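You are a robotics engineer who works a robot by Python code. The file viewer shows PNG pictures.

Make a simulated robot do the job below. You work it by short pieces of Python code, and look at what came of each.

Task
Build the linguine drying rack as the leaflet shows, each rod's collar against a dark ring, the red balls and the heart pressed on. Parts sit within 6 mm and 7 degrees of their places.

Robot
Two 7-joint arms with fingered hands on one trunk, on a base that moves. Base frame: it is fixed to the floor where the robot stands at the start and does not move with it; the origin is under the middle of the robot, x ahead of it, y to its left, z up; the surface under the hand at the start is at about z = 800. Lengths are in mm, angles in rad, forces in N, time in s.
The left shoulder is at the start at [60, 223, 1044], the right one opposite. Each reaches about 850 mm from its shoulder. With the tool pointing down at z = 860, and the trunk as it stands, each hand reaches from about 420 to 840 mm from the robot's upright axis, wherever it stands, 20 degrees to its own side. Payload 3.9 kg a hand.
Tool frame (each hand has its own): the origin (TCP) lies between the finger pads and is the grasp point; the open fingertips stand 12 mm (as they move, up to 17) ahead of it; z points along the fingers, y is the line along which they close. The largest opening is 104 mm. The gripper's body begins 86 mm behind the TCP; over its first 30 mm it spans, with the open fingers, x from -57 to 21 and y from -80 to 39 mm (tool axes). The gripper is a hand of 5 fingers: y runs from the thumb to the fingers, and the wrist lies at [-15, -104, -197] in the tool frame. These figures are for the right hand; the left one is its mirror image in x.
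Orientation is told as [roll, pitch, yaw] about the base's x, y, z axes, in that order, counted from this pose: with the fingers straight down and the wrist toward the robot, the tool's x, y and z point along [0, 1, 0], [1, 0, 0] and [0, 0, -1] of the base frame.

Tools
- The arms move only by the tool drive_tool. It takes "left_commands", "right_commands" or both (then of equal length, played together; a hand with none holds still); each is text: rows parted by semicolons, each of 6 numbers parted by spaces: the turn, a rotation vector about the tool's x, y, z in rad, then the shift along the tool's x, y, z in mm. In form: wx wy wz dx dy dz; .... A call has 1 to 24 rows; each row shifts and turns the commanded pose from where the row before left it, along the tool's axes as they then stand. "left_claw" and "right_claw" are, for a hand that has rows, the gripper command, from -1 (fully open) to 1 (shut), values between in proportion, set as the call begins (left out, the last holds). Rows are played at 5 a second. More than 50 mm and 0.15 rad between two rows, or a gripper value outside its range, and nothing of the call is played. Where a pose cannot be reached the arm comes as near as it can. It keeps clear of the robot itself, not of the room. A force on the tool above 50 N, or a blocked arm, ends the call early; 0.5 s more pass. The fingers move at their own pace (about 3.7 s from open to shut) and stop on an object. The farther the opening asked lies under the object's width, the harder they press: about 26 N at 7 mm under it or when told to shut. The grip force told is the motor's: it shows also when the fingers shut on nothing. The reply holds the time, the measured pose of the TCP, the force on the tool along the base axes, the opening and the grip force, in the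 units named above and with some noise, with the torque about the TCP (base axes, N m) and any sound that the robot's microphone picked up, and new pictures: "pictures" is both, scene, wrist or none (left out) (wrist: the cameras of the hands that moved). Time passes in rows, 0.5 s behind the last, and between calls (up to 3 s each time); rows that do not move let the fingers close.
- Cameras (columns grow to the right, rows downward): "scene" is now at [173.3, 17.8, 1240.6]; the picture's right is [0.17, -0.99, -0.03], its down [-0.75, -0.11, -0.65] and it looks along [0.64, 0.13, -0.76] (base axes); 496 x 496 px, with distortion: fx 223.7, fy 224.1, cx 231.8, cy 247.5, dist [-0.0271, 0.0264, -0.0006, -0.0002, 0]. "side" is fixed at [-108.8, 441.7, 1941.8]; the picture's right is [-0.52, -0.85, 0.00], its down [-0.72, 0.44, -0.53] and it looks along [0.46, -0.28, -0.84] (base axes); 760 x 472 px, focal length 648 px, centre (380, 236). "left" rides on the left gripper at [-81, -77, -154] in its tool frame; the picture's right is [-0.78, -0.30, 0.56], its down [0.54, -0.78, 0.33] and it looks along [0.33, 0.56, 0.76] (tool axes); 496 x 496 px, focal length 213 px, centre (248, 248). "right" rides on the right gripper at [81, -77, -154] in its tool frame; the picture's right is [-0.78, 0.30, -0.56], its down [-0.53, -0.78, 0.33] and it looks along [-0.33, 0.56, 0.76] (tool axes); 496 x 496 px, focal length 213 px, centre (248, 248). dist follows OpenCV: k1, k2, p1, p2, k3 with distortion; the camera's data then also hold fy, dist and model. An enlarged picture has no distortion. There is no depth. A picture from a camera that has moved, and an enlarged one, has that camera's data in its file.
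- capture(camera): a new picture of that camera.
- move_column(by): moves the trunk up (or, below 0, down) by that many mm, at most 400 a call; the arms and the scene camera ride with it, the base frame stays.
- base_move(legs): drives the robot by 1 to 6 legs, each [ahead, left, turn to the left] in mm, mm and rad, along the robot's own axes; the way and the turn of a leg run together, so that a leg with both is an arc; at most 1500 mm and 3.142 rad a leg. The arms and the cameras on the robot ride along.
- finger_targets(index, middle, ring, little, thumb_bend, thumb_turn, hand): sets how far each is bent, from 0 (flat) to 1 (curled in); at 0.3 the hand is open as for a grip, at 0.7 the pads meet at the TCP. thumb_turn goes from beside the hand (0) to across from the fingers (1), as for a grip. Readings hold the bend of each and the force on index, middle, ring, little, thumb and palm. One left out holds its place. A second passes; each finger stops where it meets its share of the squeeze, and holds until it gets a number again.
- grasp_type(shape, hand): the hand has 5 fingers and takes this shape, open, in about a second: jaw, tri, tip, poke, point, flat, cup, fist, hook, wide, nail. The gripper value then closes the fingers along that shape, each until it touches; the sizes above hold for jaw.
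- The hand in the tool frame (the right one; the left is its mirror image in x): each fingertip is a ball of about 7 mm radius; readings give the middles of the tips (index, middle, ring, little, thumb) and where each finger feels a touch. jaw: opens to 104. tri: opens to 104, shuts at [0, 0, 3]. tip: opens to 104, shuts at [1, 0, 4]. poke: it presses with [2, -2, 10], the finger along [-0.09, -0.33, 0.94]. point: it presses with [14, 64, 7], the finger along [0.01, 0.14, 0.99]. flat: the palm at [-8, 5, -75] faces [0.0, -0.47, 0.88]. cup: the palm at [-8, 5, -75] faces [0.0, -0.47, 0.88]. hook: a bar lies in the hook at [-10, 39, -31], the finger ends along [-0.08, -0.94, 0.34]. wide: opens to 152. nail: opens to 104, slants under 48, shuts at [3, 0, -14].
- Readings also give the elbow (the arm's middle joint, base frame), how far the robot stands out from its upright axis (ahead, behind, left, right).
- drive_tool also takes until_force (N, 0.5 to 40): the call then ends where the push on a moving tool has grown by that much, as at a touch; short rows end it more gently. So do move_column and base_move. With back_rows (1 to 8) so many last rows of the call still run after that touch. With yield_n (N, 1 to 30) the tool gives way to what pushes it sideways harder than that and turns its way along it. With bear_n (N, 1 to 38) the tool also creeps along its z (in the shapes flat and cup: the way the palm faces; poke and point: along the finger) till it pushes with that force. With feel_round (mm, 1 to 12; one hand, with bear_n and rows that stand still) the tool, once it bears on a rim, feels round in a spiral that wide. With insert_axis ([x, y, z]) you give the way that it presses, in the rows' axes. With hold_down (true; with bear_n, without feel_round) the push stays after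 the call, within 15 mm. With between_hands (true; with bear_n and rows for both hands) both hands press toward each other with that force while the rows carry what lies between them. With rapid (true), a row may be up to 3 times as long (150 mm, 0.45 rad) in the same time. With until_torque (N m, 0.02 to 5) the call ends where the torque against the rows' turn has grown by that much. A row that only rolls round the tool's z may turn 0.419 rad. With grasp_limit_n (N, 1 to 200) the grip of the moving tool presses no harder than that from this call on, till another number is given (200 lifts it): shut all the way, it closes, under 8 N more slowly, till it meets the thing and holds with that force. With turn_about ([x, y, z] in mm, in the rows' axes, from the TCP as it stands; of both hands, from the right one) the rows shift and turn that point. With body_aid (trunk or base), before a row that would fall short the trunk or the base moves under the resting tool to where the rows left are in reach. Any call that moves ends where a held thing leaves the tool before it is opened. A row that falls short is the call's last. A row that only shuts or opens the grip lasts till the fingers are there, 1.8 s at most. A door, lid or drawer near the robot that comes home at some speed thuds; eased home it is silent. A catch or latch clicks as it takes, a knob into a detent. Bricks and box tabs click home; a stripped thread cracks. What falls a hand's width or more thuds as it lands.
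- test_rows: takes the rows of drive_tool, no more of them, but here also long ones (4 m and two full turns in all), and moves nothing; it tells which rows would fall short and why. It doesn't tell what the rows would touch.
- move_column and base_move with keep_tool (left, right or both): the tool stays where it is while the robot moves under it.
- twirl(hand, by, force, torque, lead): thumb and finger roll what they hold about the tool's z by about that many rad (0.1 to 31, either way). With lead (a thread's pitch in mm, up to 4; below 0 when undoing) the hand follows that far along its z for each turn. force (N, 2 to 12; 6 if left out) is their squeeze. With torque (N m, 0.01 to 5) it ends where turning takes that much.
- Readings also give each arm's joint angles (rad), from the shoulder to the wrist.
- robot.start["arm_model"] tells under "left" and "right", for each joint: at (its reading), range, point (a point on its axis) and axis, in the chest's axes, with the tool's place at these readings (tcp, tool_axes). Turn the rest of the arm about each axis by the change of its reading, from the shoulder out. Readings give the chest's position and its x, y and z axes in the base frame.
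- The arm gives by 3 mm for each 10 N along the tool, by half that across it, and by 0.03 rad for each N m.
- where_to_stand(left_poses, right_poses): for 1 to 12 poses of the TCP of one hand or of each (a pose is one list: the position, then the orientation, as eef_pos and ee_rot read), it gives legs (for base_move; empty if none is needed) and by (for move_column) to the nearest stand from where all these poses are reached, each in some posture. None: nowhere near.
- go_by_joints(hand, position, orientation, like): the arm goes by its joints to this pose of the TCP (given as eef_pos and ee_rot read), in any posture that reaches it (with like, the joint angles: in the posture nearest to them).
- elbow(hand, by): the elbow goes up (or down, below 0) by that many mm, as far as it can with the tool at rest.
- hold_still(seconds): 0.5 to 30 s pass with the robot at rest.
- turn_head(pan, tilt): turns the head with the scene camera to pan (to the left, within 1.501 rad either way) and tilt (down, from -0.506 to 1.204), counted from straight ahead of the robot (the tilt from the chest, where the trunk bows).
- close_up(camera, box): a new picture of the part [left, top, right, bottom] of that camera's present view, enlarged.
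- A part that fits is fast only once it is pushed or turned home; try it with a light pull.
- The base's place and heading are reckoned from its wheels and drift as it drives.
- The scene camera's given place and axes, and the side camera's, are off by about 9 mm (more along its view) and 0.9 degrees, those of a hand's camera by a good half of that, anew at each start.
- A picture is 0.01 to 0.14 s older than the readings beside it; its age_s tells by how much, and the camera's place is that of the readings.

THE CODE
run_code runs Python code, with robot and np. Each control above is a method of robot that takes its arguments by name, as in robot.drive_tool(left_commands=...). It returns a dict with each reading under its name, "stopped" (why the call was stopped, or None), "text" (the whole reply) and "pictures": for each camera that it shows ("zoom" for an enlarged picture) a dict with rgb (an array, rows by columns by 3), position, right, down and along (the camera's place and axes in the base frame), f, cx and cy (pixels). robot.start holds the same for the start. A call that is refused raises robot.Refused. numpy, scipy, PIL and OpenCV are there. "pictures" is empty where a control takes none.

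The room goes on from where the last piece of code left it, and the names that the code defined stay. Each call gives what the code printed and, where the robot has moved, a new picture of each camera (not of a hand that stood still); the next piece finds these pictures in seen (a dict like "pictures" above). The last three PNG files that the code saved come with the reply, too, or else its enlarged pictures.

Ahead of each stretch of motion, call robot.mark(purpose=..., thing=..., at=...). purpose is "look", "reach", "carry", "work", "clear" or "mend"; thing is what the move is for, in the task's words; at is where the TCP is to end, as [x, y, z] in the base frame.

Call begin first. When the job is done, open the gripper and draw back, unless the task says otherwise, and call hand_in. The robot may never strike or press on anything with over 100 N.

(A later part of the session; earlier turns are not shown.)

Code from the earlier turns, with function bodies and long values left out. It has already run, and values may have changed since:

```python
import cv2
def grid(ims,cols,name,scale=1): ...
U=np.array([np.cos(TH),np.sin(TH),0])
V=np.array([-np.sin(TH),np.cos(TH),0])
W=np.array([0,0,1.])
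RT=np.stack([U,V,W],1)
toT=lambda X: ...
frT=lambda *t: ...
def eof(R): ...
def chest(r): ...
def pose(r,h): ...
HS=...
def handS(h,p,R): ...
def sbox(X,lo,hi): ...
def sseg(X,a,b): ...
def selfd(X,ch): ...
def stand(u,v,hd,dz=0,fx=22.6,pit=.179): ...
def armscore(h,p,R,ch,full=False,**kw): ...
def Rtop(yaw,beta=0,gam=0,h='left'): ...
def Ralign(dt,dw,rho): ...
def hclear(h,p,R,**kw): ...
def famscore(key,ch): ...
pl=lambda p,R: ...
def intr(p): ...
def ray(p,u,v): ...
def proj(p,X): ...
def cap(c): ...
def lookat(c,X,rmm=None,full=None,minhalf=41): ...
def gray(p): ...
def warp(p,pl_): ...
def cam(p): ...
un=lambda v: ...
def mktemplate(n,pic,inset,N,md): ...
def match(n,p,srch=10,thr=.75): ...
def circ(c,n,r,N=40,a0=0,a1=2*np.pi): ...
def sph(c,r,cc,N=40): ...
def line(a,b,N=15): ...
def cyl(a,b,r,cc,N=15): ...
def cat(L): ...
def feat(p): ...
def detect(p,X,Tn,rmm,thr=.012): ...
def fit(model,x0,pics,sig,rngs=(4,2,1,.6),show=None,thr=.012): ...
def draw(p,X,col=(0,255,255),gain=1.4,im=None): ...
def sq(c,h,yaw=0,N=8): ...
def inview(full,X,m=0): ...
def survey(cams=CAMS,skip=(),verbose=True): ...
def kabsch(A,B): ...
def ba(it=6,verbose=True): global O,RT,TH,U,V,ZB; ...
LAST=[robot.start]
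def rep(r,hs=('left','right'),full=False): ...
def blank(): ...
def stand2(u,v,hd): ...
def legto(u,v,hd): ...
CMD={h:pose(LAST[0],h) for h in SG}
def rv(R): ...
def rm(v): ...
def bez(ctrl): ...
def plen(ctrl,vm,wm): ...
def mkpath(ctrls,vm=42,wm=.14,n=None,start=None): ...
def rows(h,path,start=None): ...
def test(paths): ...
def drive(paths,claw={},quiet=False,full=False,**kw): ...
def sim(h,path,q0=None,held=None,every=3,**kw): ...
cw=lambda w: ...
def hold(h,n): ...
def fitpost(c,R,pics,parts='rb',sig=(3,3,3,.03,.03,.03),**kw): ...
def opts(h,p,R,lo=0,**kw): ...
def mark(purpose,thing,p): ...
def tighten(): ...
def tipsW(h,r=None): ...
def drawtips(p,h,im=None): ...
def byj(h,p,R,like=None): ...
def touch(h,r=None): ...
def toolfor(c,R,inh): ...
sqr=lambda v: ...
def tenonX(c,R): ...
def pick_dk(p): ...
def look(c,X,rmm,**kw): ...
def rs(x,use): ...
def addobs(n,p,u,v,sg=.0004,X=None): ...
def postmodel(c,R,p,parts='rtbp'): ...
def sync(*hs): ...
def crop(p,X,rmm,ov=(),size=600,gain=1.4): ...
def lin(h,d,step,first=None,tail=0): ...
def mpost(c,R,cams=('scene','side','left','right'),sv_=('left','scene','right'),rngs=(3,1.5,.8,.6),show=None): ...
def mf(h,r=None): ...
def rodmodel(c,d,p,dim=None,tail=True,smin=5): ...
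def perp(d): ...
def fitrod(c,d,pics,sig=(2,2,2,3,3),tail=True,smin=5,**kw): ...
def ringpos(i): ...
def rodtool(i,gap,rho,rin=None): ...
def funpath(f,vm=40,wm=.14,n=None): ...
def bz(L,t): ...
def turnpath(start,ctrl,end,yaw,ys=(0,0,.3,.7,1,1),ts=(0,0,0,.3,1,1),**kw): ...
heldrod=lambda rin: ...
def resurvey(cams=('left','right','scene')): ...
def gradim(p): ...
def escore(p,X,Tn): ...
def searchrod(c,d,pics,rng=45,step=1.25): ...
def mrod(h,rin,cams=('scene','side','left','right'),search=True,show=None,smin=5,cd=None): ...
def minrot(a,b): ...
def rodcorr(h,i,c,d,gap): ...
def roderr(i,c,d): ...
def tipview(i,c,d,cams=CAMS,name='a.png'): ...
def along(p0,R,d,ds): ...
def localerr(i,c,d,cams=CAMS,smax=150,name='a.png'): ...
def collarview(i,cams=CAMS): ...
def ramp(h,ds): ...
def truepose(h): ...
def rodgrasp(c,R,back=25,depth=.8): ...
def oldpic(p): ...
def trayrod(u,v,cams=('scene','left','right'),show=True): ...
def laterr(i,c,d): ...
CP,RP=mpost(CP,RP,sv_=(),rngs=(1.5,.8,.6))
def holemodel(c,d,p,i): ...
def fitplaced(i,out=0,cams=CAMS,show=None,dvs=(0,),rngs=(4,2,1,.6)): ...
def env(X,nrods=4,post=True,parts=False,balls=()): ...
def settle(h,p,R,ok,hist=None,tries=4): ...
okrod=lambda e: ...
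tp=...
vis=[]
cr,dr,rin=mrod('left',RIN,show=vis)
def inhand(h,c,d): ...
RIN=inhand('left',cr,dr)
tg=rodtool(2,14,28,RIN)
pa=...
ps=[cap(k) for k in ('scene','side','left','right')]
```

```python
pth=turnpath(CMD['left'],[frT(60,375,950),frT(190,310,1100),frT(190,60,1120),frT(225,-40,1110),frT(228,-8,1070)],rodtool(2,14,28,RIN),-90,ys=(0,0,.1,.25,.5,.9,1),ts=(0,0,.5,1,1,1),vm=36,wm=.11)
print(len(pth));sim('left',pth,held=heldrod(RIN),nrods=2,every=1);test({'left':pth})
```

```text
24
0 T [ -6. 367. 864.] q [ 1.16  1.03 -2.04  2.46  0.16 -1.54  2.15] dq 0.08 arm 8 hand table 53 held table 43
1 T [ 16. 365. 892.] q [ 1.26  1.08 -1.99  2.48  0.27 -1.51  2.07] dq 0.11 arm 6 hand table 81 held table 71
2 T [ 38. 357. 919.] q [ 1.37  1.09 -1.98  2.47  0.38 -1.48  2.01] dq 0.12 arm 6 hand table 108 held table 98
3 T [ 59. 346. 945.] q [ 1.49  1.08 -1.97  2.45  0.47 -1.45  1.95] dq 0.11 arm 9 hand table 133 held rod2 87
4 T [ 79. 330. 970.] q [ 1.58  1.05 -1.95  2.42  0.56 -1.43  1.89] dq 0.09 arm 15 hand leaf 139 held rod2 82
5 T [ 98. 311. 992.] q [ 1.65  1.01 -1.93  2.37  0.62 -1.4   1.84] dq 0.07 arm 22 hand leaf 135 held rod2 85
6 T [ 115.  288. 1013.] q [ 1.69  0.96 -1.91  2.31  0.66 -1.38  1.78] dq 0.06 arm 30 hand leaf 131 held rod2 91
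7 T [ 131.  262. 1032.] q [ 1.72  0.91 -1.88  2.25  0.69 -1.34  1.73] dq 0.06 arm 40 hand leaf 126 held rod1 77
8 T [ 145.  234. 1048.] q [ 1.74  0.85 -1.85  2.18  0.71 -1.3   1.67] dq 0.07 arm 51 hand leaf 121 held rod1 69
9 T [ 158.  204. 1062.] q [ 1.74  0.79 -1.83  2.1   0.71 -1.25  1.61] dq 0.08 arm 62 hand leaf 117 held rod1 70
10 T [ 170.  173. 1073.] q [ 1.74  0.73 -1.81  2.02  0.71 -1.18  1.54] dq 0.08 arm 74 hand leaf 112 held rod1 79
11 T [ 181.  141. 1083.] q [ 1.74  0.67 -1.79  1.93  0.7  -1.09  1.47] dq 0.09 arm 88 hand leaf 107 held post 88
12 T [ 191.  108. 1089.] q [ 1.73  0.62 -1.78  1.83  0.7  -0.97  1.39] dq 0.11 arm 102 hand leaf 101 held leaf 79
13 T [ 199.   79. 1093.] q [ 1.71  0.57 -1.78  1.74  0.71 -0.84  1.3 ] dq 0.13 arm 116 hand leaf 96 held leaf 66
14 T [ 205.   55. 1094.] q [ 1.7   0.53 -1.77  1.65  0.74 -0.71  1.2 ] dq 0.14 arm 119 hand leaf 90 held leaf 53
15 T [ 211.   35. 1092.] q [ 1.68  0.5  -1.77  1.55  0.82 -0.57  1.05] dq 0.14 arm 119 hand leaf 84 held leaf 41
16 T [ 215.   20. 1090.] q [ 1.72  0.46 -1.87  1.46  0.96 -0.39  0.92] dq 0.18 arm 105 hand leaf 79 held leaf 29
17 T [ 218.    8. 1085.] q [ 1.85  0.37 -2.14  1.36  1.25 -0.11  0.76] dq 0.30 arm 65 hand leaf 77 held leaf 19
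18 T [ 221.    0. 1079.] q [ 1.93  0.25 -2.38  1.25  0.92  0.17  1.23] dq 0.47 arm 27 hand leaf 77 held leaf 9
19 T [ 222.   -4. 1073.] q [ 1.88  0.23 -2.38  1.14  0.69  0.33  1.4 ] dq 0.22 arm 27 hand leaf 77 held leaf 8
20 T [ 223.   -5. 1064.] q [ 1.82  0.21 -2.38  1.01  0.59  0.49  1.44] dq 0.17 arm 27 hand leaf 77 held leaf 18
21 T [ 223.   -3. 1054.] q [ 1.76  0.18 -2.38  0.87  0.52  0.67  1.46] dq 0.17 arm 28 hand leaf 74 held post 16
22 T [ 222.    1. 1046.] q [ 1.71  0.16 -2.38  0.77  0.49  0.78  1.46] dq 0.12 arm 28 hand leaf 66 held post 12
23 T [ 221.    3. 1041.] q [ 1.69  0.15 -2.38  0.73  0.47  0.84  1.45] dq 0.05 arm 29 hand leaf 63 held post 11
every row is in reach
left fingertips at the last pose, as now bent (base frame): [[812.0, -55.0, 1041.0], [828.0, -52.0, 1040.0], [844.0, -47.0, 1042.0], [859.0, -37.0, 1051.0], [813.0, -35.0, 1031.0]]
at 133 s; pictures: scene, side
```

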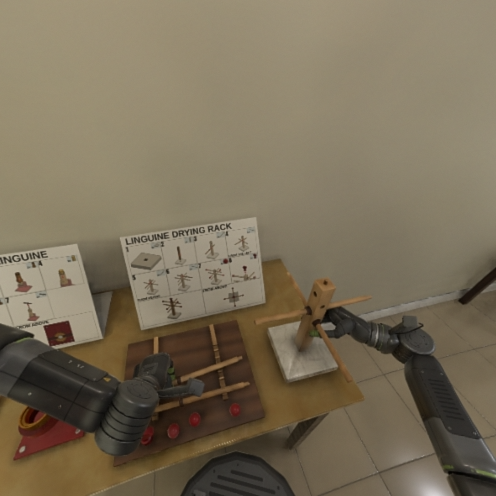

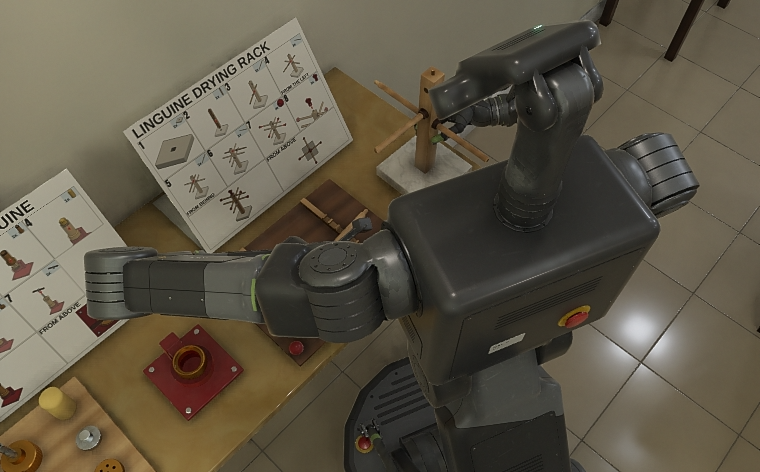

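```python
pth=turnpath(CMD['left'],[frT(70,372,950),frT(190,310,1110),frT(190,60,1140),frT(225,-30,1150),frT(230,-4,1125)],rodtool(2,16,28,RIN),-90,ys=(0,0,.1,.3,.6,1,1),ts=(0,0,.5,1,1,1),vm=36,wm=.11)
print(len(pth));sim('left',pth,held=heldrod(RIN),nrods=2,every=1);test({'left':pth})
p,R=rodtool(2,16,28,RIN);opts('left',p,R,0,nrods=2)
p,R=rodtool(2,-166,28,RIN);print();opts('left',p,R,0,nrods=2);blank()
```

```text
24
0 T [ -5. 367. 864.] q [ 1.16  1.03 -2.03  2.46  0.17 -1.54  2.15] dq 0.08 arm 9 hand table 53 held table 42
1 T [ 17. 364. 891.] q [ 1.26  1.07 -1.99  2.47  0.27 -1.5   2.07] dq 0.11 arm 7 hand table 80 held table 70
2 T [ 39. 357. 918.] q [ 1.37  1.09 -1.97  2.47  0.38 -1.47  2.  ] dq 0.12 arm 7 hand table 107 held table 97
3 T [ 60. 346. 945.] q [ 1.49  1.09 -1.96  2.45  0.48 -1.45  1.94] dq 0.11 arm 10 hand table 133 held rod2 88
4 T [ 80. 331. 970.] q [ 1.58  1.06 -1.95  2.41  0.56 -1.42  1.88] dq 0.10 arm 15 hand leaf 138 held rod2 82
5 T [ 99. 313. 995.] q [ 1.66  1.03 -1.93  2.37  0.63 -1.39  1.82] dq 0.08 arm 22 hand leaf 135 held rod2 84
6 T [ 116.  291. 1017.] q [ 1.71  0.98 -1.91  2.32  0.68 -1.36  1.76] dq 0.06 arm 30 hand leaf 132 held rod2 90
7 T [ 131.  267. 1038.] q [ 1.75  0.93 -1.88  2.25  0.72 -1.32  1.69] dq 0.06 arm 39 hand leaf 129 held rod1 85
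8 T [ 145.  240. 1057.] q [ 1.77  0.88 -1.85  2.19  0.74 -1.27  1.63] dq 0.07 arm 49 hand leaf 125 held rod1 80
9 T [ 158.  212. 1074.] q [ 1.78  0.82 -1.83  2.11  0.76 -1.21  1.56] dq 0.07 arm 60 hand leaf 122 held rod1 84
10 T [ 170.  181. 1089.] q [ 1.79  0.77 -1.81  2.03  0.77 -1.14  1.48] dq 0.08 arm 72 hand leaf 119 held post 83
11 T [ 180.  150. 1101.] q [ 1.79  0.72 -1.79  1.94  0.78 -1.04  1.39] dq 0.10 arm 85 hand leaf 116 held post 78
12 T [ 189.  120. 1112.] q [ 1.78  0.67 -1.78  1.85  0.8  -0.92  1.29] dq 0.11 arm 99 hand leaf 113 held post 74
13 T [ 197.   93. 1118.] q [ 1.77  0.62 -1.77  1.76  0.84 -0.8   1.18] dq 0.12 arm 113 hand leaf 110 held post 73
14 T [ 203.   69. 1123.] q [ 1.76  0.59 -1.77  1.67  0.9  -0.68  1.04] dq 0.14 arm 120 hand leaf 108 held leaf 68
15 T [ 209.   49. 1125.] q [ 1.75  0.55 -1.76  1.57  1.03 -0.55  0.86] dq 0.19 arm 120 hand leaf 105 held leaf 62
16 T [ 213.   32. 1124.] q [ 1.73  0.51 -1.76  1.47  1.25 -0.44  0.58] dq 0.28 arm 121 hand leaf 103 held leaf 55
17 T [ 217.   19. 1122.] q [ 1.65  0.48 -1.66  1.36  1.54 -0.43  0.16] dq 0.42 arm 133 hand leaf 101 held leaf 49
18 T [ 220.    9. 1117.] q [ 1.52  0.44 -1.47  1.24  1.74 -0.53 -0.23] dq 0.39 arm 127 hand leaf 99 held leaf 43
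19 T [ 223.    2. 1109.] q [ 1.42  0.38 -1.29  1.11  1.85 -0.66 -0.53] dq 0.30 arm 117 hand leaf 97 held leaf 36
20 T [ 225.   -2. 1097.] q [ 1.38  0.32 -1.21  0.96  1.98 -0.78 -0.8 ] dq 0.26 arm 100 hand leaf 92 held post 24
21 T [ 225.   -1. 1074.] q [ 1.34  0.25 -1.13  0.8   2.06 -0.92 -1.03] dq 0.23 arm 74 hand leaf 83 held post 15
22 T [ 224.    2. 1051.] q [ 1.32  0.22 -1.14  0.72  2.12 -0.96 -1.15] dq 0.12 arm 62 hand leaf 68 held post 14
23 T [ 223.    3. 1041.] q [ 1.3   0.22 -1.14  0.71  2.13 -0.96 -1.17] dq 0.03 arm 61 hand leaf 61 held post 13
every row is in reach
left fingertips at the last pose, as now bent (base frame): [[813.0, -55.0, 1041.0], [830.0, -51.0, 1040.0], [845.0, -46.0, 1042.0], [860.0, -36.0, 1051.0], [815.0, -34.0, 1031.0]]
0 -135 [ 1.69 -0.33  2.4   0.71 -1.09 -1.34 -1.86] 11 [  -9.  264. 1266.]
0 -120 [ 1.62 -0.38  2.12  0.71 -0.85 -1.42 -1.81] 3 [ -18.  253. 1247.]
0 -60 [ 1.26 -0.38  0.99  0.71  0.1  -1.55 -1.47] 3 [ -28.  259. 1158.]
0 -45 [ 1.19 -0.32  0.72  0.71  0.35 -1.53 -1.38] 12 [ -24.  272. 1140.]
0 -30 [ 1.14 -0.25  0.46  0.71  0.58 -1.49 -1.29] 23 [ -16.  289. 1125.]
0 -15 [ 1.11 -0.17  0.21  0.71  0.82 -1.43 -1.22] 35 [  -7.  309. 1116.]
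0 0 [ 1.1  -0.08 -0.04  0.71  1.06 -1.35 -1.16] 48 [   4.  330. 1113.]
0 15 [ 1.12  0.   -0.29  0.71  1.29 -1.26 -1.13] 61 [  16.  350. 1116.]
0 30 [ 1.15  0.08 -0.54  0.71  1.53 -1.17 -1.11] 61 [  28.  368. 1125.]
0 45 [ 1.21  0.15 -0.79  0.71  1.78 -1.08 -1.12] 61 [  38.  383. 1140.]
0 60 [ 1.28  0.2  -1.05  0.71  2.04 -0.99 -1.16] 61 [  47.  395. 1158.]
0 75 [ 1.36  0.24 -1.31  0.71  2.32 -0.91 -1.22] 61 [  54.  401. 1180.]
0 90 [ 1.45  0.25 -1.58  0.71  2.63 -0.85 -1.32] 35 [  58.  402. 1203.]
0 135 [ 1.68  0.15 -2.37  0.71 -2.67 -0.85 -1.69] 28 [  53.  375. 1266.]
1 -135 [ 1.69 -0.33  2.4   0.71  2.05  1.34  1.28] 11 [  -9.  264. 1266.]
1 -120 [ 1.62 -0.38  2.12  0.71  2.29  1.42  1.34] 3 [ -18.  253. 1247.]
1 -45 [ 1.19 -0.32  0.72  0.71 -2.8   1.53  1.76] 10 [ -24.  272. 1140.]
1 -30 [ 1.14 -0.25  0.46  0.71 -2.56  1.49  1.85] 23 [ -16.  289. 1125.]
1 -15 [ 1.11 -0.17  0.21  0.71 -2.32  1.43  1.92] 35 [  -7.  309. 1116.]
1 0 [ 1.1  -0.08 -0.04  0.71 -2.09  1.35  1.98] 48 [   4.  330. 1113.]
1 15 [ 1.12  0.   -0.29  0.71 -1.85  1.26  2.01] 61 [  16.  350. 1116.]
1 30 [ 1.15  0.08 -0.54  0.71 -1.61  1.17  2.03] 61 [  28.  368. 1125.]
1 45 [ 1.21  0.15 -0.79  0.71 -1.36  1.08  2.02] 61 [  38.  383. 1140.]
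1 60 [ 1.28  0.2  -1.05  0.71 -1.1   0.99  1.99] 61 [  47.  395. 1158.]
1 75 [ 1.36  0.24 -1.31  0.71 -0.82  0.91  1.92] 61 [  54.  401. 1180.]
1 90 [ 1.45  0.25 -1.58  0.71 -0.51  0.85  1.82] 61 [  58.  402. 1203.]
1 105 [ 1.53  0.23 -1.85  0.71 -0.19  0.82  1.71] 61 [  60.  398. 1226.]
1 120 [ 1.62  0.2  -2.12  0.71  0.14  0.82  1.58] 61 [  58.  389. 1247.]
1 135 [ 1.68  0.15 -2.37  0.71  0.47  0.85  1.46] 29 [  53.  375. 1266.]

0 -15 [ 0.57 -0.35 -0.06  1.65  0.72 -1.6  -0.82] 4 [-139.  299.  995.]
0 0 [ 0.59 -0.17 -0.24  1.65  0.88 -1.46 -0.68] 28 [-104.  343.  988.]
0 15 [ 0.65  0.01 -0.42  1.65  1.03 -1.3  -0.57] 55 [-66. 385. 995.]
0 30 [ 0.75  0.17 -0.62  1.65  1.16 -1.12 -0.47] 81 [ -29.  422. 1016.]
0 45 [ 0.87  0.31 -0.83  1.65  1.29 -0.93 -0.39] 104 [   4.  452. 1050.]
0 60 [ 1.03  0.41 -1.08  1.65  1.43 -0.74 -0.34] 121 [  33.  473. 1094.]
0 75 [ 1.22  0.48 -1.34  1.65  1.58 -0.54 -0.31] 125 [  54.  484. 1146.]
0 90 [ 1.43  0.49 -1.63  1.65  1.8  -0.34 -0.37] 125 [  67.  483. 1201.]
0 105 [ 1.64  0.46 -1.91  1.65  2.35 -0.16 -0.76] 77 [  69.  471. 1256.]
0 120 [ 1.82  0.37 -2.17  1.65 -2.42 -0.15 -2.12] 60 [  62.  449. 1308.]
0 135 [ 1.96  0.25 -2.4   1.65 -1.82 -0.33 -2.55] 25 [  46.  417. 1352.]
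1 -15 [ 0.57 -0.35 -0.06  1.65 -2.43  1.6   2.32] 4 [-139.  299.  995.]
1 0 [ 0.59 -0.17 -0.24  1.65 -2.26  1.46  2.46] 28 [-104.  343.  988.]
1 15 [ 0.65  0.01 -0.42  1.65 -2.11  1.3   2.58] 55 [-66. 385. 995.]
1 30 [ 0.75  0.17 -0.62  1.65 -1.98  1.12  2.67] 49 [ -29.  422. 1016.]
1 45 [ 0.87  0.31 -0.83  1.65 -1.85  0.93  2.75] 38 [   4.  452. 1050.]
1 60 [ 1.03  0.41 -1.08  1.65 -1.71  0.74  2.81] 29 [  33.  473. 1094.]
1 75 [ 1.22  0.48 -1.34  1.65 -1.56  0.54  2.83] 26 [  54.  484. 1146.]
1 90 [ 1.43  0.49 -1.63  1.65 -1.34  0.34  2.77] 34 [  67.  483. 1201.]
1 105 [ 1.64  0.46 -1.91  1.65 -0.79  0.16  2.39] 92 [  69.  471. 1256.]
1 120 [ 1.82  0.37 -2.17  1.65  0.72  0.15  1.03] 60 [  62.  449. 1308.]
1 135 [ 1.96  0.25 -2.4   1.65  1.32  0.33  0.59] 25 [  46.  417. 1352.]
at 133 s; pictures: scene, side, z.png
```

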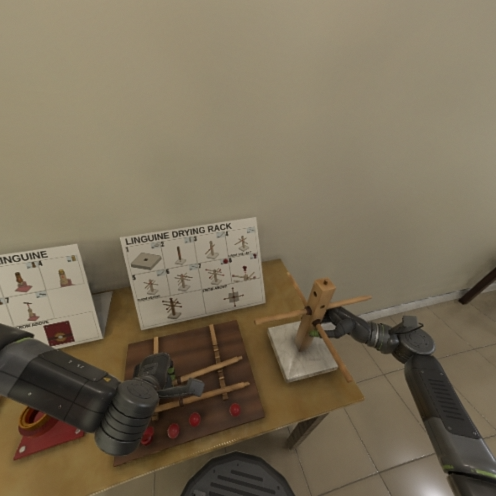

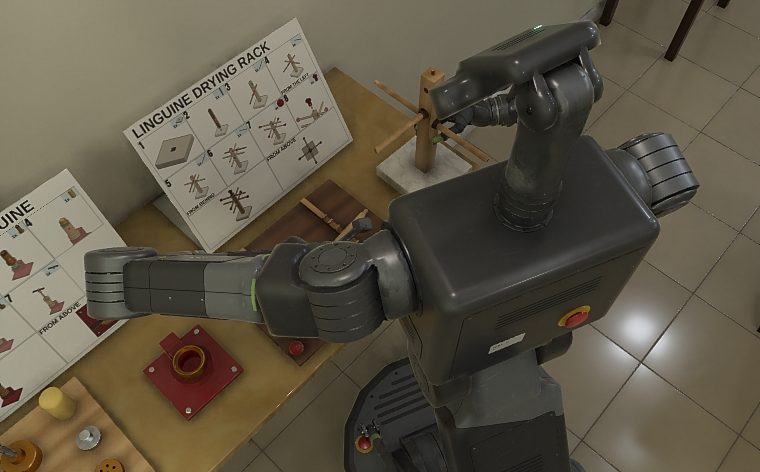

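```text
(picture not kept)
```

```python
mark('carry','third rod',rodtool(2,-166,28,RIN)[0])
r=drive({'left':pth[:12]})
resurvey(('left',))
c,d,rin=mrod('left',RIN,cams=('scene','side','left'))
print(rin)
if not r['stopped'] and np.linalg.norm(rin[1]-RIN[1])<.06 and np.linalg.norm(rin[0]-RIN[0])<5:
    r=drive({'left':pth[12:]})
    resurvey()
    c,d,rin=mrod('left',RIN);print(rin);roderr(2,c,d);tipview(2,c,d)
```

```text
left err T [ 1.18 -1.57 -2.59] deg [ 0.2  -0.31  0.41]
t 136.3 stopped: None []
left T [ 181.4   148.37 1098.9 ] rot [-0.05 -0.3  -0.29] F [ 0.61 -0.06  0.2 ] M [0.04 0.03 0.  ] w 5.6 g 12.1 
   q [1.756, 0.714, -1.747, 1.953, 0.764, -1.075, 1.382] ff [6.7, 3.3, 1.6, 0.1, 11.9, 0.0]
rod collar [ 172.92  124.3  1093.26] dir*160 [ -70.84 -143.46   -0.35] (281, 0.2)
(array([-24.54,   3.58,   8.24]), array([-0.99,  0.09,  0.08]))
left err T [ 1.3  -0.49 -1.27] deg [0.16 0.19 0.56]
t 139.2 stopped: None []
left T [ 224.57    2.33 1039.6 ] rot [-0.04 -0.49 -1.41] F [-0.22 -0.04 -0.2 ] M [ 0.03 -0.01  0.  ] w 5.8 g 11.9 
   q [1.314, 0.239, -1.203, 0.742, 2.185, -0.92, -1.162] ff [6.4, 3.3, 1.7, 0.0, 11.5, 0.0]
rod collar [ 200.23    1.15 1034.83] dir*160 [-160.      0.8     0.01] (381, 0.17)
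(array([-23.86,   0.91,   6.81]), array([-0.99,  0.08,  0.08]))
tip gap 18.3 lateral at ring [-0.02  2.67 -2.82] angle [ 0.    0.05 -0.81]
at 139 s; pictures: scene, left, side, a.png
```

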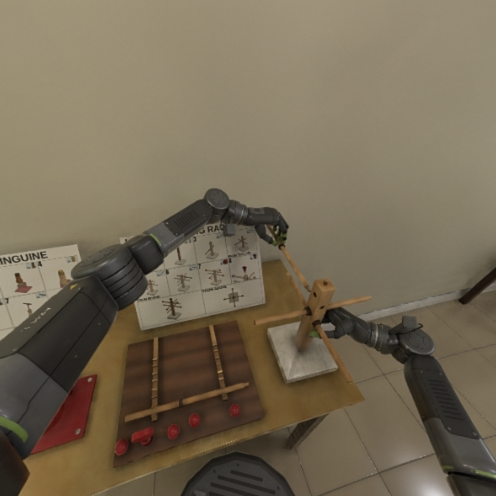

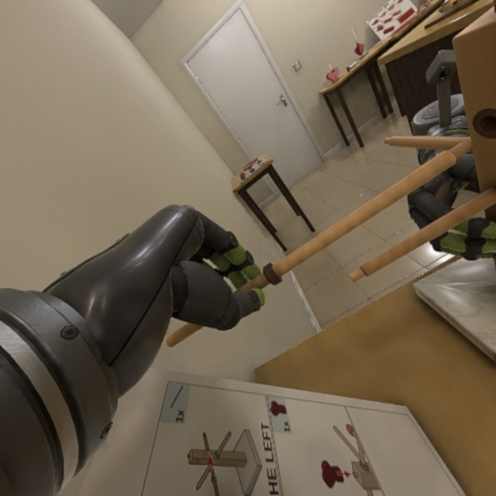

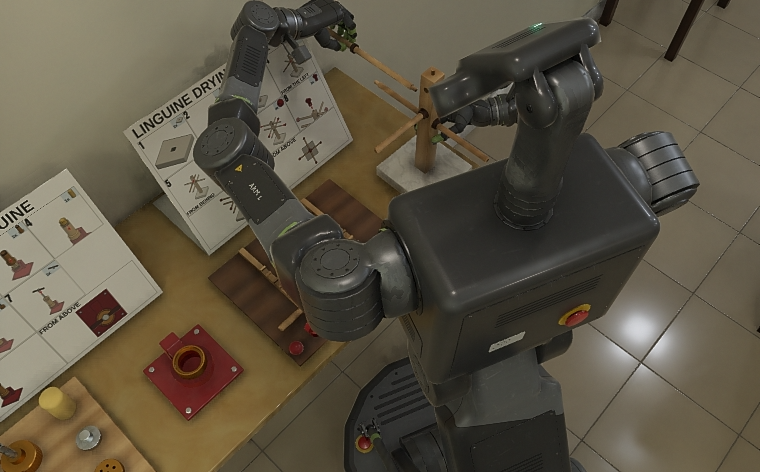

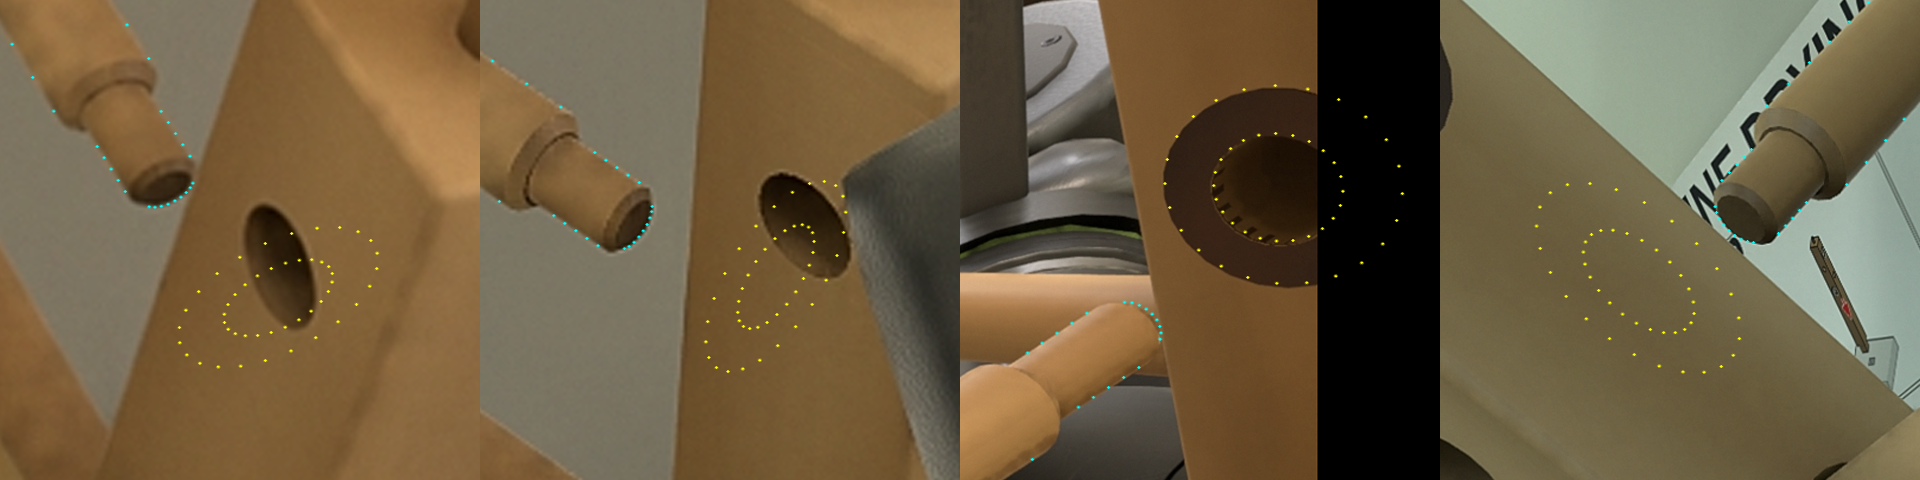

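```python
RIN=rin
CP,RP=mpost(CP,RP)[:2]
roderr(2,c,d)
r=drive(mkpath({'left':[rodcorr('left',2,c,d,3)]},n=2),quiet=True)
resurvey();c,d,RIN=mrod('left',RIN,search=False);roderr(2,c,d)
e=laterr(2,c,d)
if np.linalg.norm(e)<2.4:
    rc,rd=ringpos(2);g=-(c+d*166-rc)@rd
    r=drive({'left':ramp('left',[-e*.5+rd*s for s in np.linspace(0,g+9,4)[1:]])},until_force=4)
    resurvey();c,d,RIN=mrod('left',RIN,search=False);roderr(2,c,d)
tipview(2,c,d)
```

```text
post [ 0.11 -0.29 -0.29] [0.05 0.   0.42] (612, 0.13)
tip gap 17.9 lateral at ring [-0.02  2.42 -2.91] angle [-0.  -0.  -0.7]
rod collar [ 185.38    1.15 1036.86] dir*160 [-160.     -0.82   -0.41] (334, 0.19)
tip gap 3.1 lateral at ring [-0.    0.63 -1.32] angle [ 0.   -0.15 -0.12]
left err T [ 0.62 -0.55 -0.44] deg [0.38 0.17 0.31]
t 141.9 stopped: None []
left T [ 196.91    1.86 1044.  ] rot [-0.04 -0.49 -1.4 ] F [-0.09  0.44 -0.7 ] M [-0.01 -0.02  0.05] w 5.2 g 12.0 
   q [1.319, 0.33, -1.29, 0.972, 2.178, -0.796, -1.03] ff [6.3, 2.9, 1.8, 0.0, 11.3, 0.1]
rod collar [ 172.46    0.88 1038.49] dir*160 [-160.      1.     -0.18] (308, 0.22)
tip gap -9.9 lateral at ring [-0.02  2.21  0.57] angle [ 0.   -0.07 -0.77]
at 142 s; pictures: scene, left, side, a.png
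```

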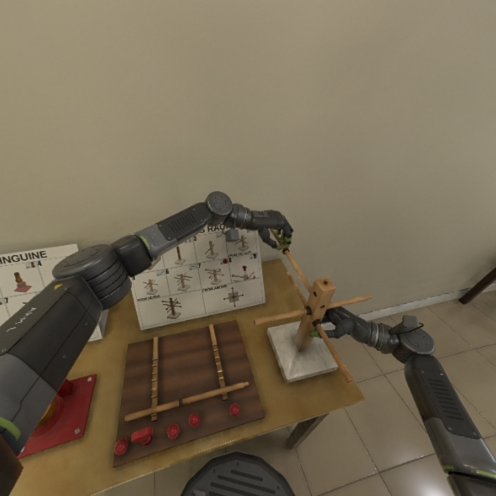

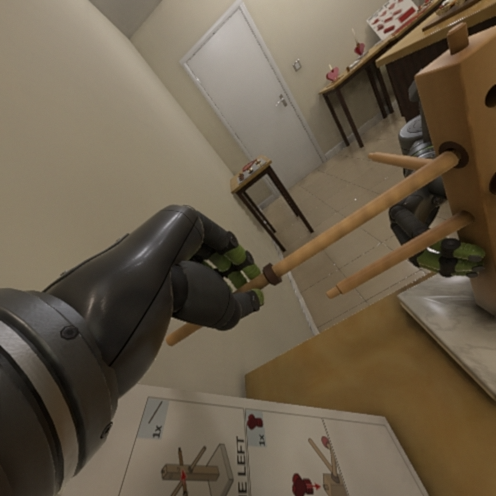

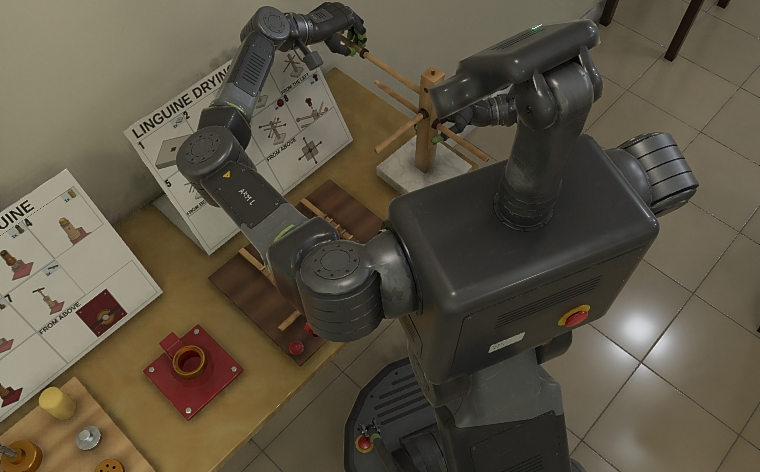

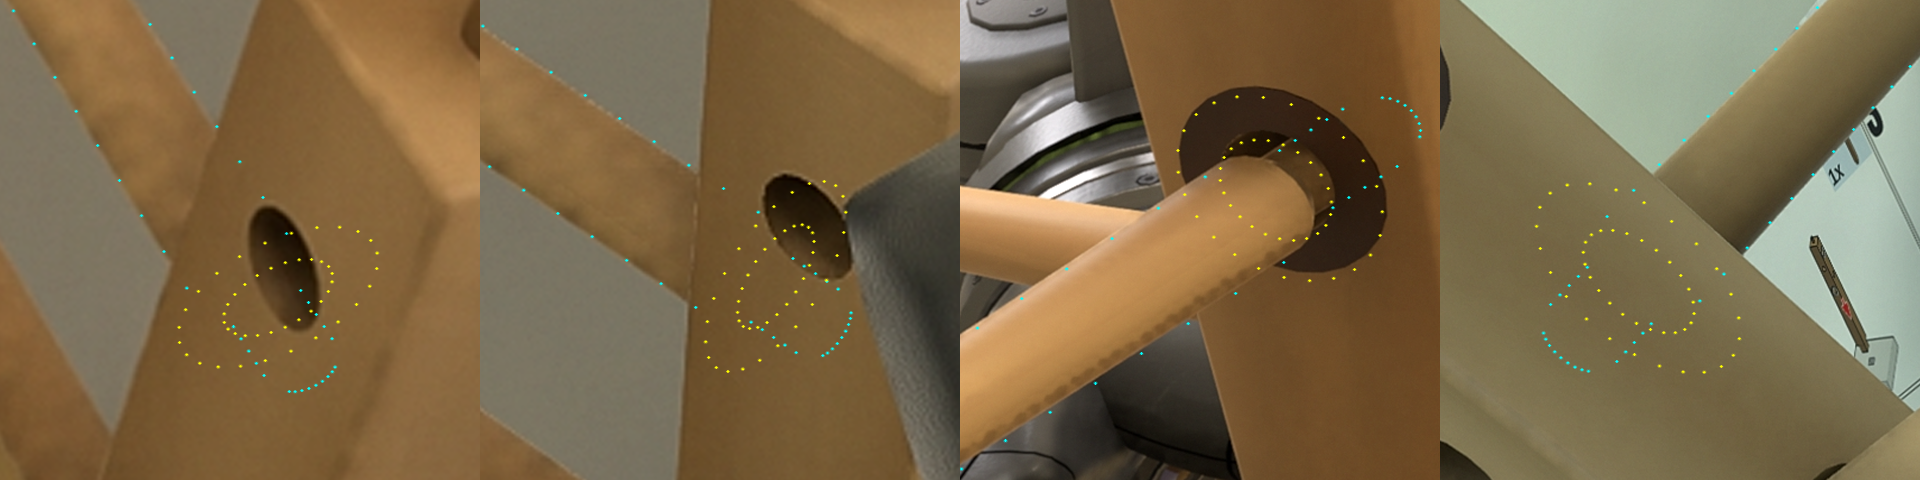

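```python
rc,rd=ringpos(2)
e=laterr(2,c,d)
corr=-V*1.5-W*.3
r=drive({'left':ramp('left',[corr+rd*s for s in (0.3,2,4,7,10,13,16)])},until_force=4)
resurvey();c,d,RIN=mrod('left',RIN,search=False);roderr(2,c,d);print(RIN)
tipview(2,c,d)
```

```text
left err T [11.37  0.81 -1.74] deg [0.38 0.17 0.31]
t 143.6 stopped: stopped in row 6 (left hand): the force on the tool changed by as much as was asked; the commanded pose now lies on the row's line, as far along as the tool got []
left T [ 191.67    1.61 1042.4 ] rot [-0.04 -0.49 -1.4 ] F [-0.17 -0.26  0.1 ] M [-0.02 -0.03  0.02] w 5.5 g 12.5 
   q [1.314, 0.339, -1.293, 1.009, 2.161, -0.777, -1.004] ff [5.9, 3.1, 1.3, 0.0, 10.1, 0.1]
rod collar [ 169.41   -1.75 1036.77] dir*160 [-160.     -0.07    0.72] (285, 0.2)
tip gap -12.9 lateral at ring [ 0.01 -1.45 -0.29] angle [-0.    0.25 -0.39]
(array([-21.56,   2.11,   8.33]), array([-0.99,  0.08,  0.08]))
at 144 s; pictures: scene, left, side, a.png
```

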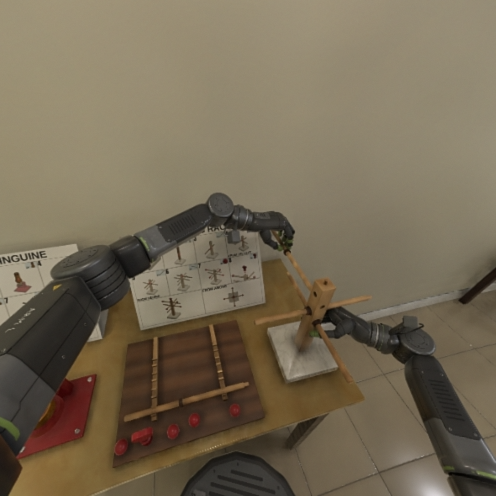

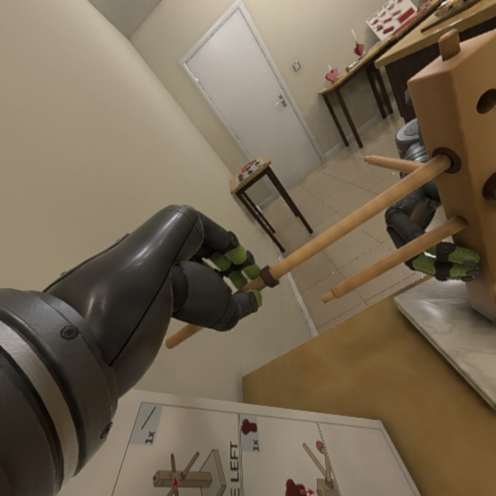

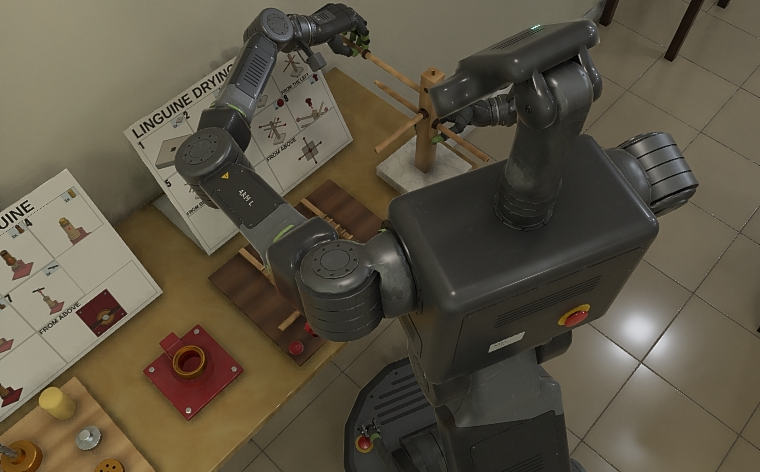

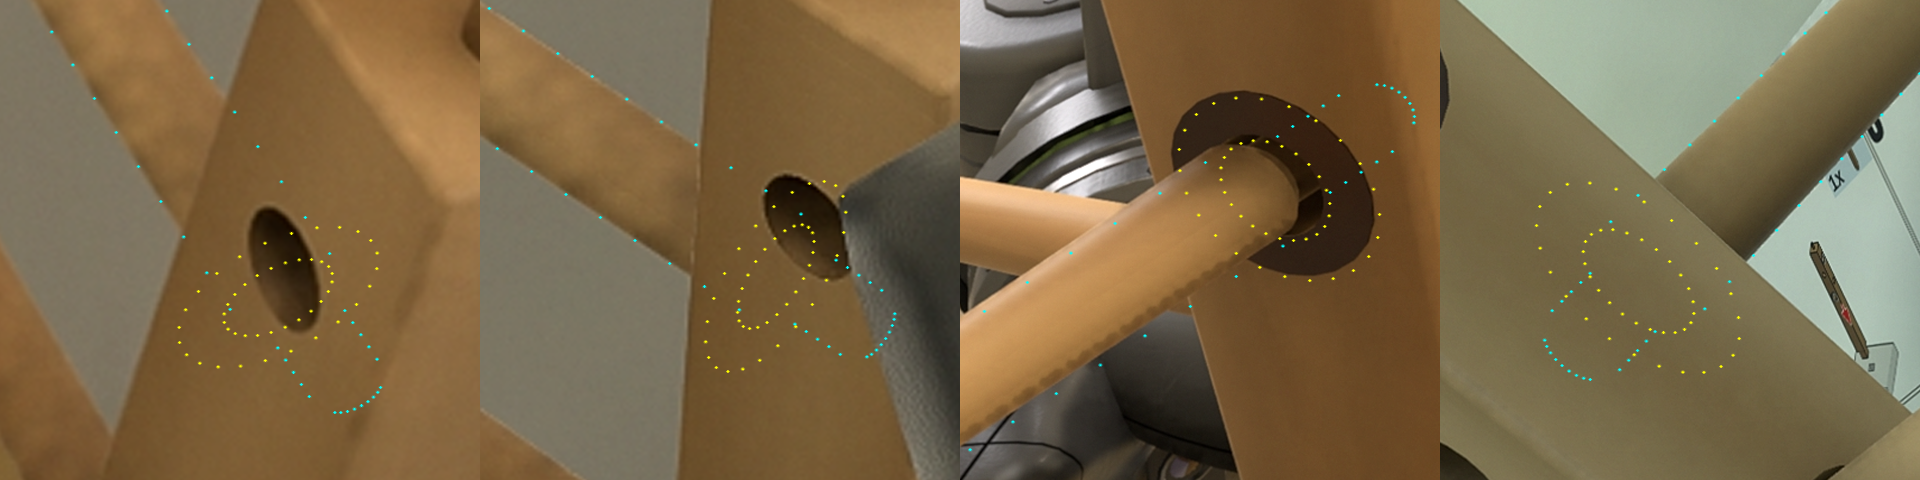

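```python
CP,RP=mpost(CP,RP)[:2]
roderr(2,c,d)
e=localerr(2,c,d)
print(LAST[0]['text'][:1500])
```

```text
post [ 0.26 -0.42 -0.2 ] [ 0.01 -0.07 -0.07] (655, 0.19)
tip gap -12.8 lateral at ring [-0.   -1.34 -0.43] angle [0.   0.33 0.1 ]
scene n [ 0.    0.86 -0.52] off -0.86 r 5.80 None (27, 0.0)
side n [ 0.    0.79 -0.61] off -0.81 r 5.80 None (41, 0.01)
left n [ 0.    0.58 -0.81] off -0.74 r 6.01 (51, 0.06) (50, 0.03)
right n [-0.   -0.04  1.  ] off -0.32 r 5.92 None (38, 0.0)
lateral [-0.   -1.29 -0.28] res [-0.1  -0.04  0.21  0.09]
clock: 143.6
left_eef_pos: [786.5, -52.5, 1042.4]
left_ee_rot: [-0.038, -0.489, -1.401]
left_force: [-0.1, -0.3, 0.1]
left_torque: [-0.01, -0.03, 0.02]
left_grip_width: 5.5
left_grip_force: 12.5
left_shape: jaw
left_bend: [0.68, 0.68, 0.7, 0.71, 0.67, 1.0]
left_finger forces: [5.9, 3.1, 1.3, 0.0, 10.1, 0.1]
left_fingertips: [[-5.3, 10.0, 4.7], [10.6, 10.4, 4.1], [27.0, 8.3, -0.5], [42.9, 5.0, -11.4], [2.7, -11.8, 2.4]]
left_touch: [[-7.5, 5.6, 5.2], [9.4, 3.2, 4.8], [27.0, 3.2, 2.0], -, [3.1, -7.6, 4.3]]
left_joint angles: [1.314, 0.339, -1.293, 1.009, 2.161, -0.777, -1.004]
left_elbow: [550.1, 332.5, 1170.5]
right_eef_pos: [601.4, -105.7, 931.5]
right_ee_rot: [1.413, -0.042, 0.256]
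right_force: [-1.5, 2.0, -0.3]
right_torque: [-0.02, -0.1, -0.08]
right_grip_width: 22.4
right_grip_force: 25.7
right_shape: jaw
right_bend: [0.58, 0.59, 0.59, 0.65, 0.6, 1.0]
right_finger forces: [12.4, 7.2, 3.7, 1.9, 24.0, 0.0]
right_fingertips: [[6.0, 21.3, 4.8], [-11.0, 21.1, 3.6], [-27.5, 20.8, 0.9], [-41.7, 15.6, -13.2], [2.2, -19.9, 3.0]]
right_touch: [[7.5, 17.3, 4.6], [-10.6, 17.0, 4.5], [-26.2, 16.7, 1.1], [-42.7, 16.2, -8.3], [1.1, -14.9, 3.5]]
right_joint angles: [0.278, 0.354, -0.105, 1.361, 1.824, -1.304, -0.063]
right_elbow: [248.4, -275.8, 955.0]
left joints allow a turn about the tool's z of: [0.524, -0.349]
trunk travel left (down, up): [-357.0, 34.0]
robot x, y, heading: [189.5, 71.3, -0.15]
stands out: [671.0, 328.0, 389.0, 398.0]
chest position: [160.3, 76.0, 1241.7]
chest axe
at 144 s; pictures: a.png
```

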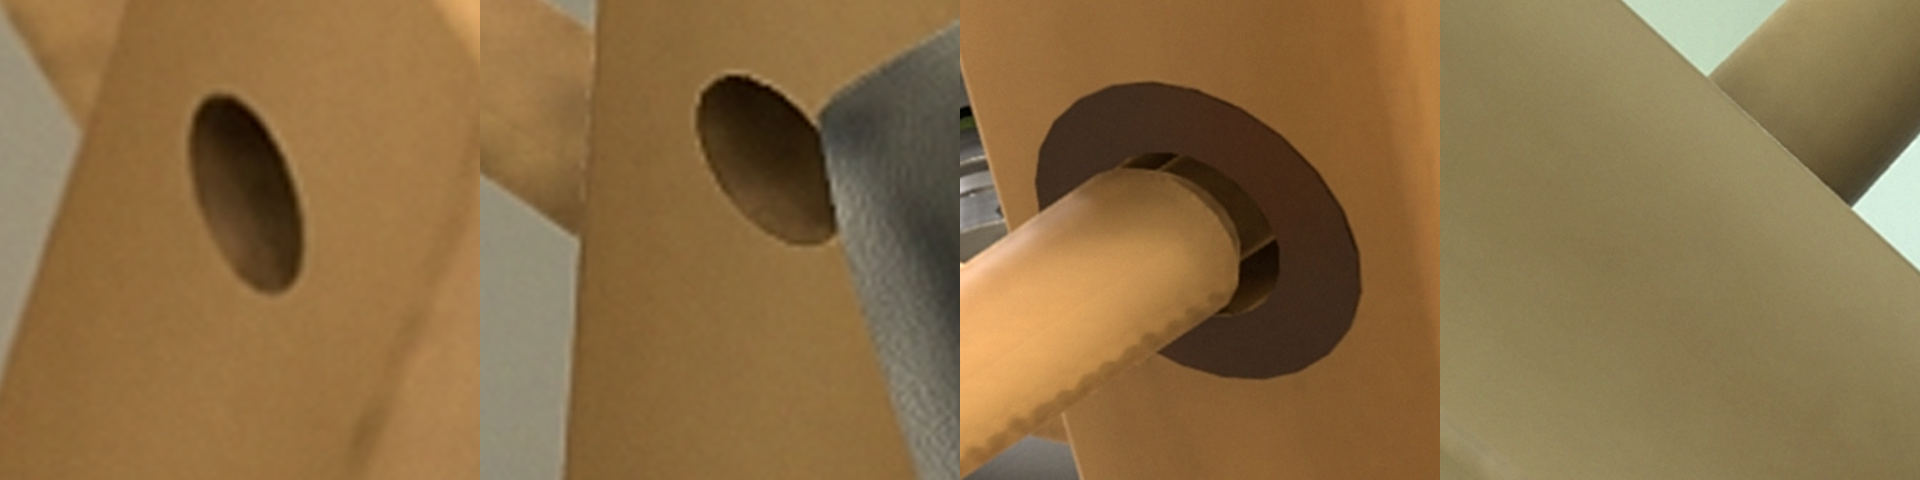

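```python
def centre_and_ease(h,i,e,tries=3):
    global c,d,RIN
    rc,rd=ringpos(i)
    for k in range(tries):
        r=drive({h:ramp(h,[-e*(.9 if k==0 else .7)])},quiet=True)
        resurvey();c,d,RIN=mrod(h,RIN,search=False);roderr(i,c,d);e=laterr(i,c,d)
        if np.linalg.norm(e)<.85: break
    else: return None
    r=drive({h:hold(h,3)},bear_n=3,insert_axis=[float(x) for x in CMD[h][1].T@rd]);print(r['text'][-400:])
    resurvey();c,d,RIN=mrod(h,RIN,search=False);roderr(i,c,d);print(RIN);return r
r=centre_and_ease('left',2,e)
tipview(2,c,d)
```

```text
rod collar [ 169.73   -0.45 1037.5 ] dir*160 [-159.97   -2.01    2.32] (271, 0.14)
tip gap -12.4 lateral at ring [-0.   -1.92  1.84] angle [0.   0.9  0.79]
rod collar [ 169.13    0.62 1035.87] dir*160 [-159.96   -2.49    2.72] (296, 0.17)
tip gap -13.0 lateral at ring [-0.   -1.29  0.59] angle [0.   1.04 0.97]
t 145.7 stopped: stopped in row 1 (left hand): the held thing left the tool; the commanded pose is now the measured one ['heard: thud']
left T [ 191.52    3.71 1041.9 ] rot [-0.04 -0.49 -1.4 ] F [-0.17 -0.26 -0.6 ] M [ 0.02 -0.01  0.  ] w 2.8 g 0.1 
   q [1.309, 0.349, -1.292, 1.025, 2.157, -0.775, -1.0] ff [0.1, 0.0, 0.0, 0.1, 0.1, 0.0]
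rod collar [ 167.75    0.17 1036.17] dir*160 [-159.93   -2.35    4.11] (104, 0.33)
tip gap -14.4 lateral at ring [-0.   -1.59  2.18] angle [0.   1.54 0.92]
at 147 s; pictures: scene, left, side, a.png
```

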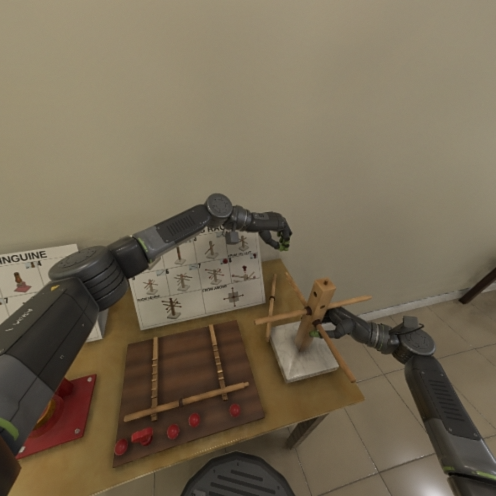

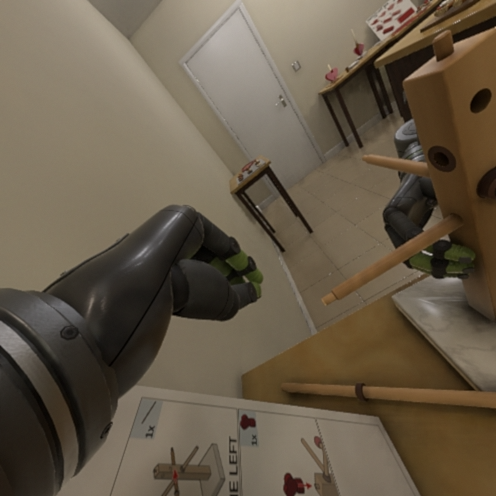

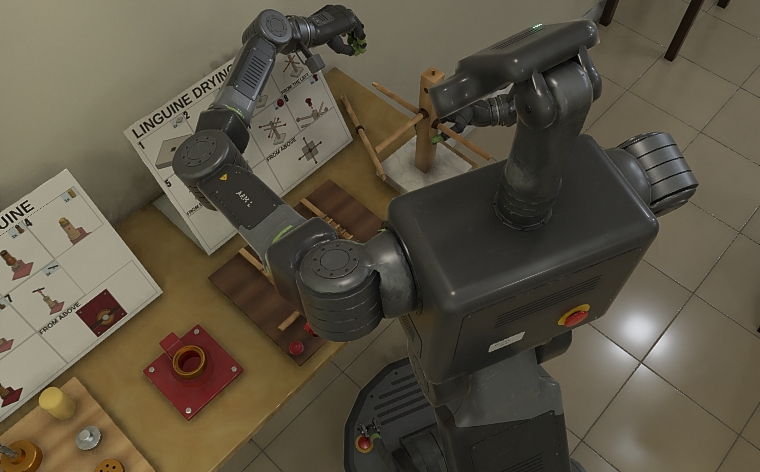

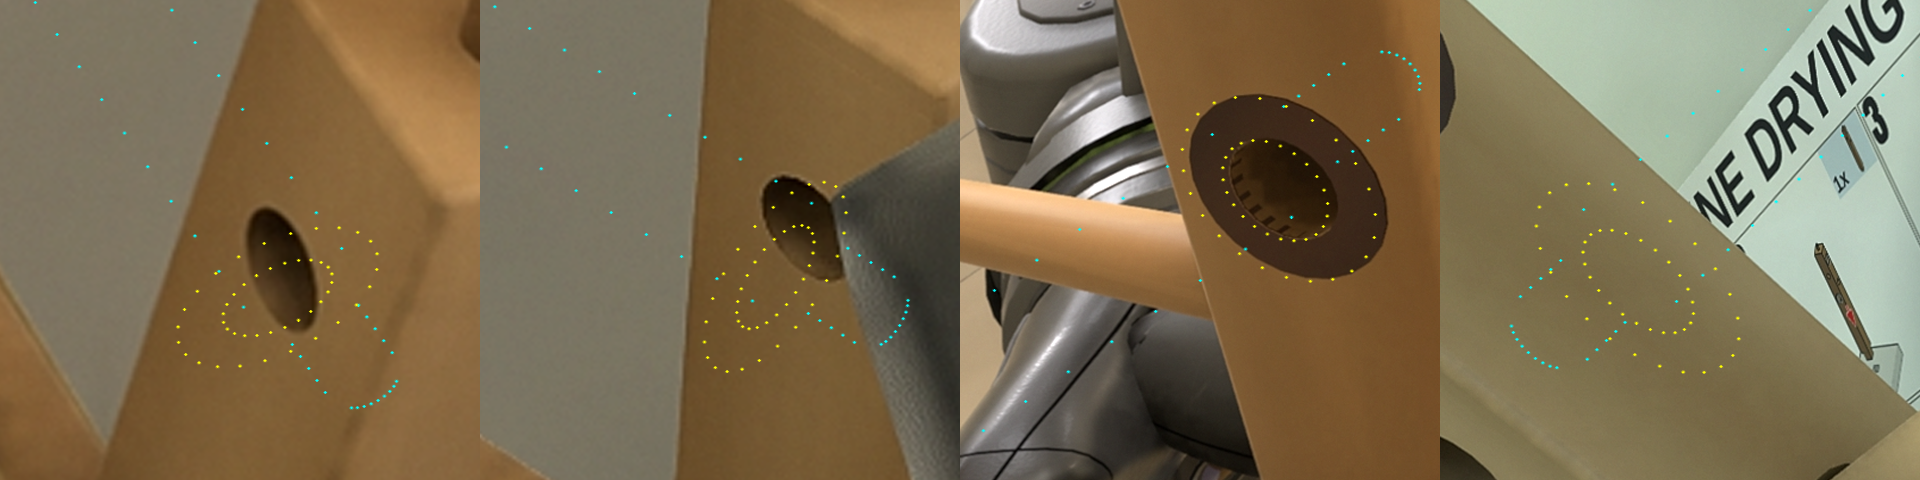

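```python
X=frT(170,40,820)
ps=[look(k,X,230) for k in ('scene','side','left','right')]
grid([cv2.resize(p['rgb'],(int(p['rgb'].shape[1]*700/max(p['rgb'].shape[:2])),int(p['rgb'].shape[0]*700/max(p['rgb'].shape[:2])))) for p in ps],2,'a.png')
print([p['rgb'].shape for p in ps])
```

```text
[(496, 496, 3), (472, 760, 3), (496, 496, 3), (496, 496, 3)]
at 147 s; pictures: a.png
```

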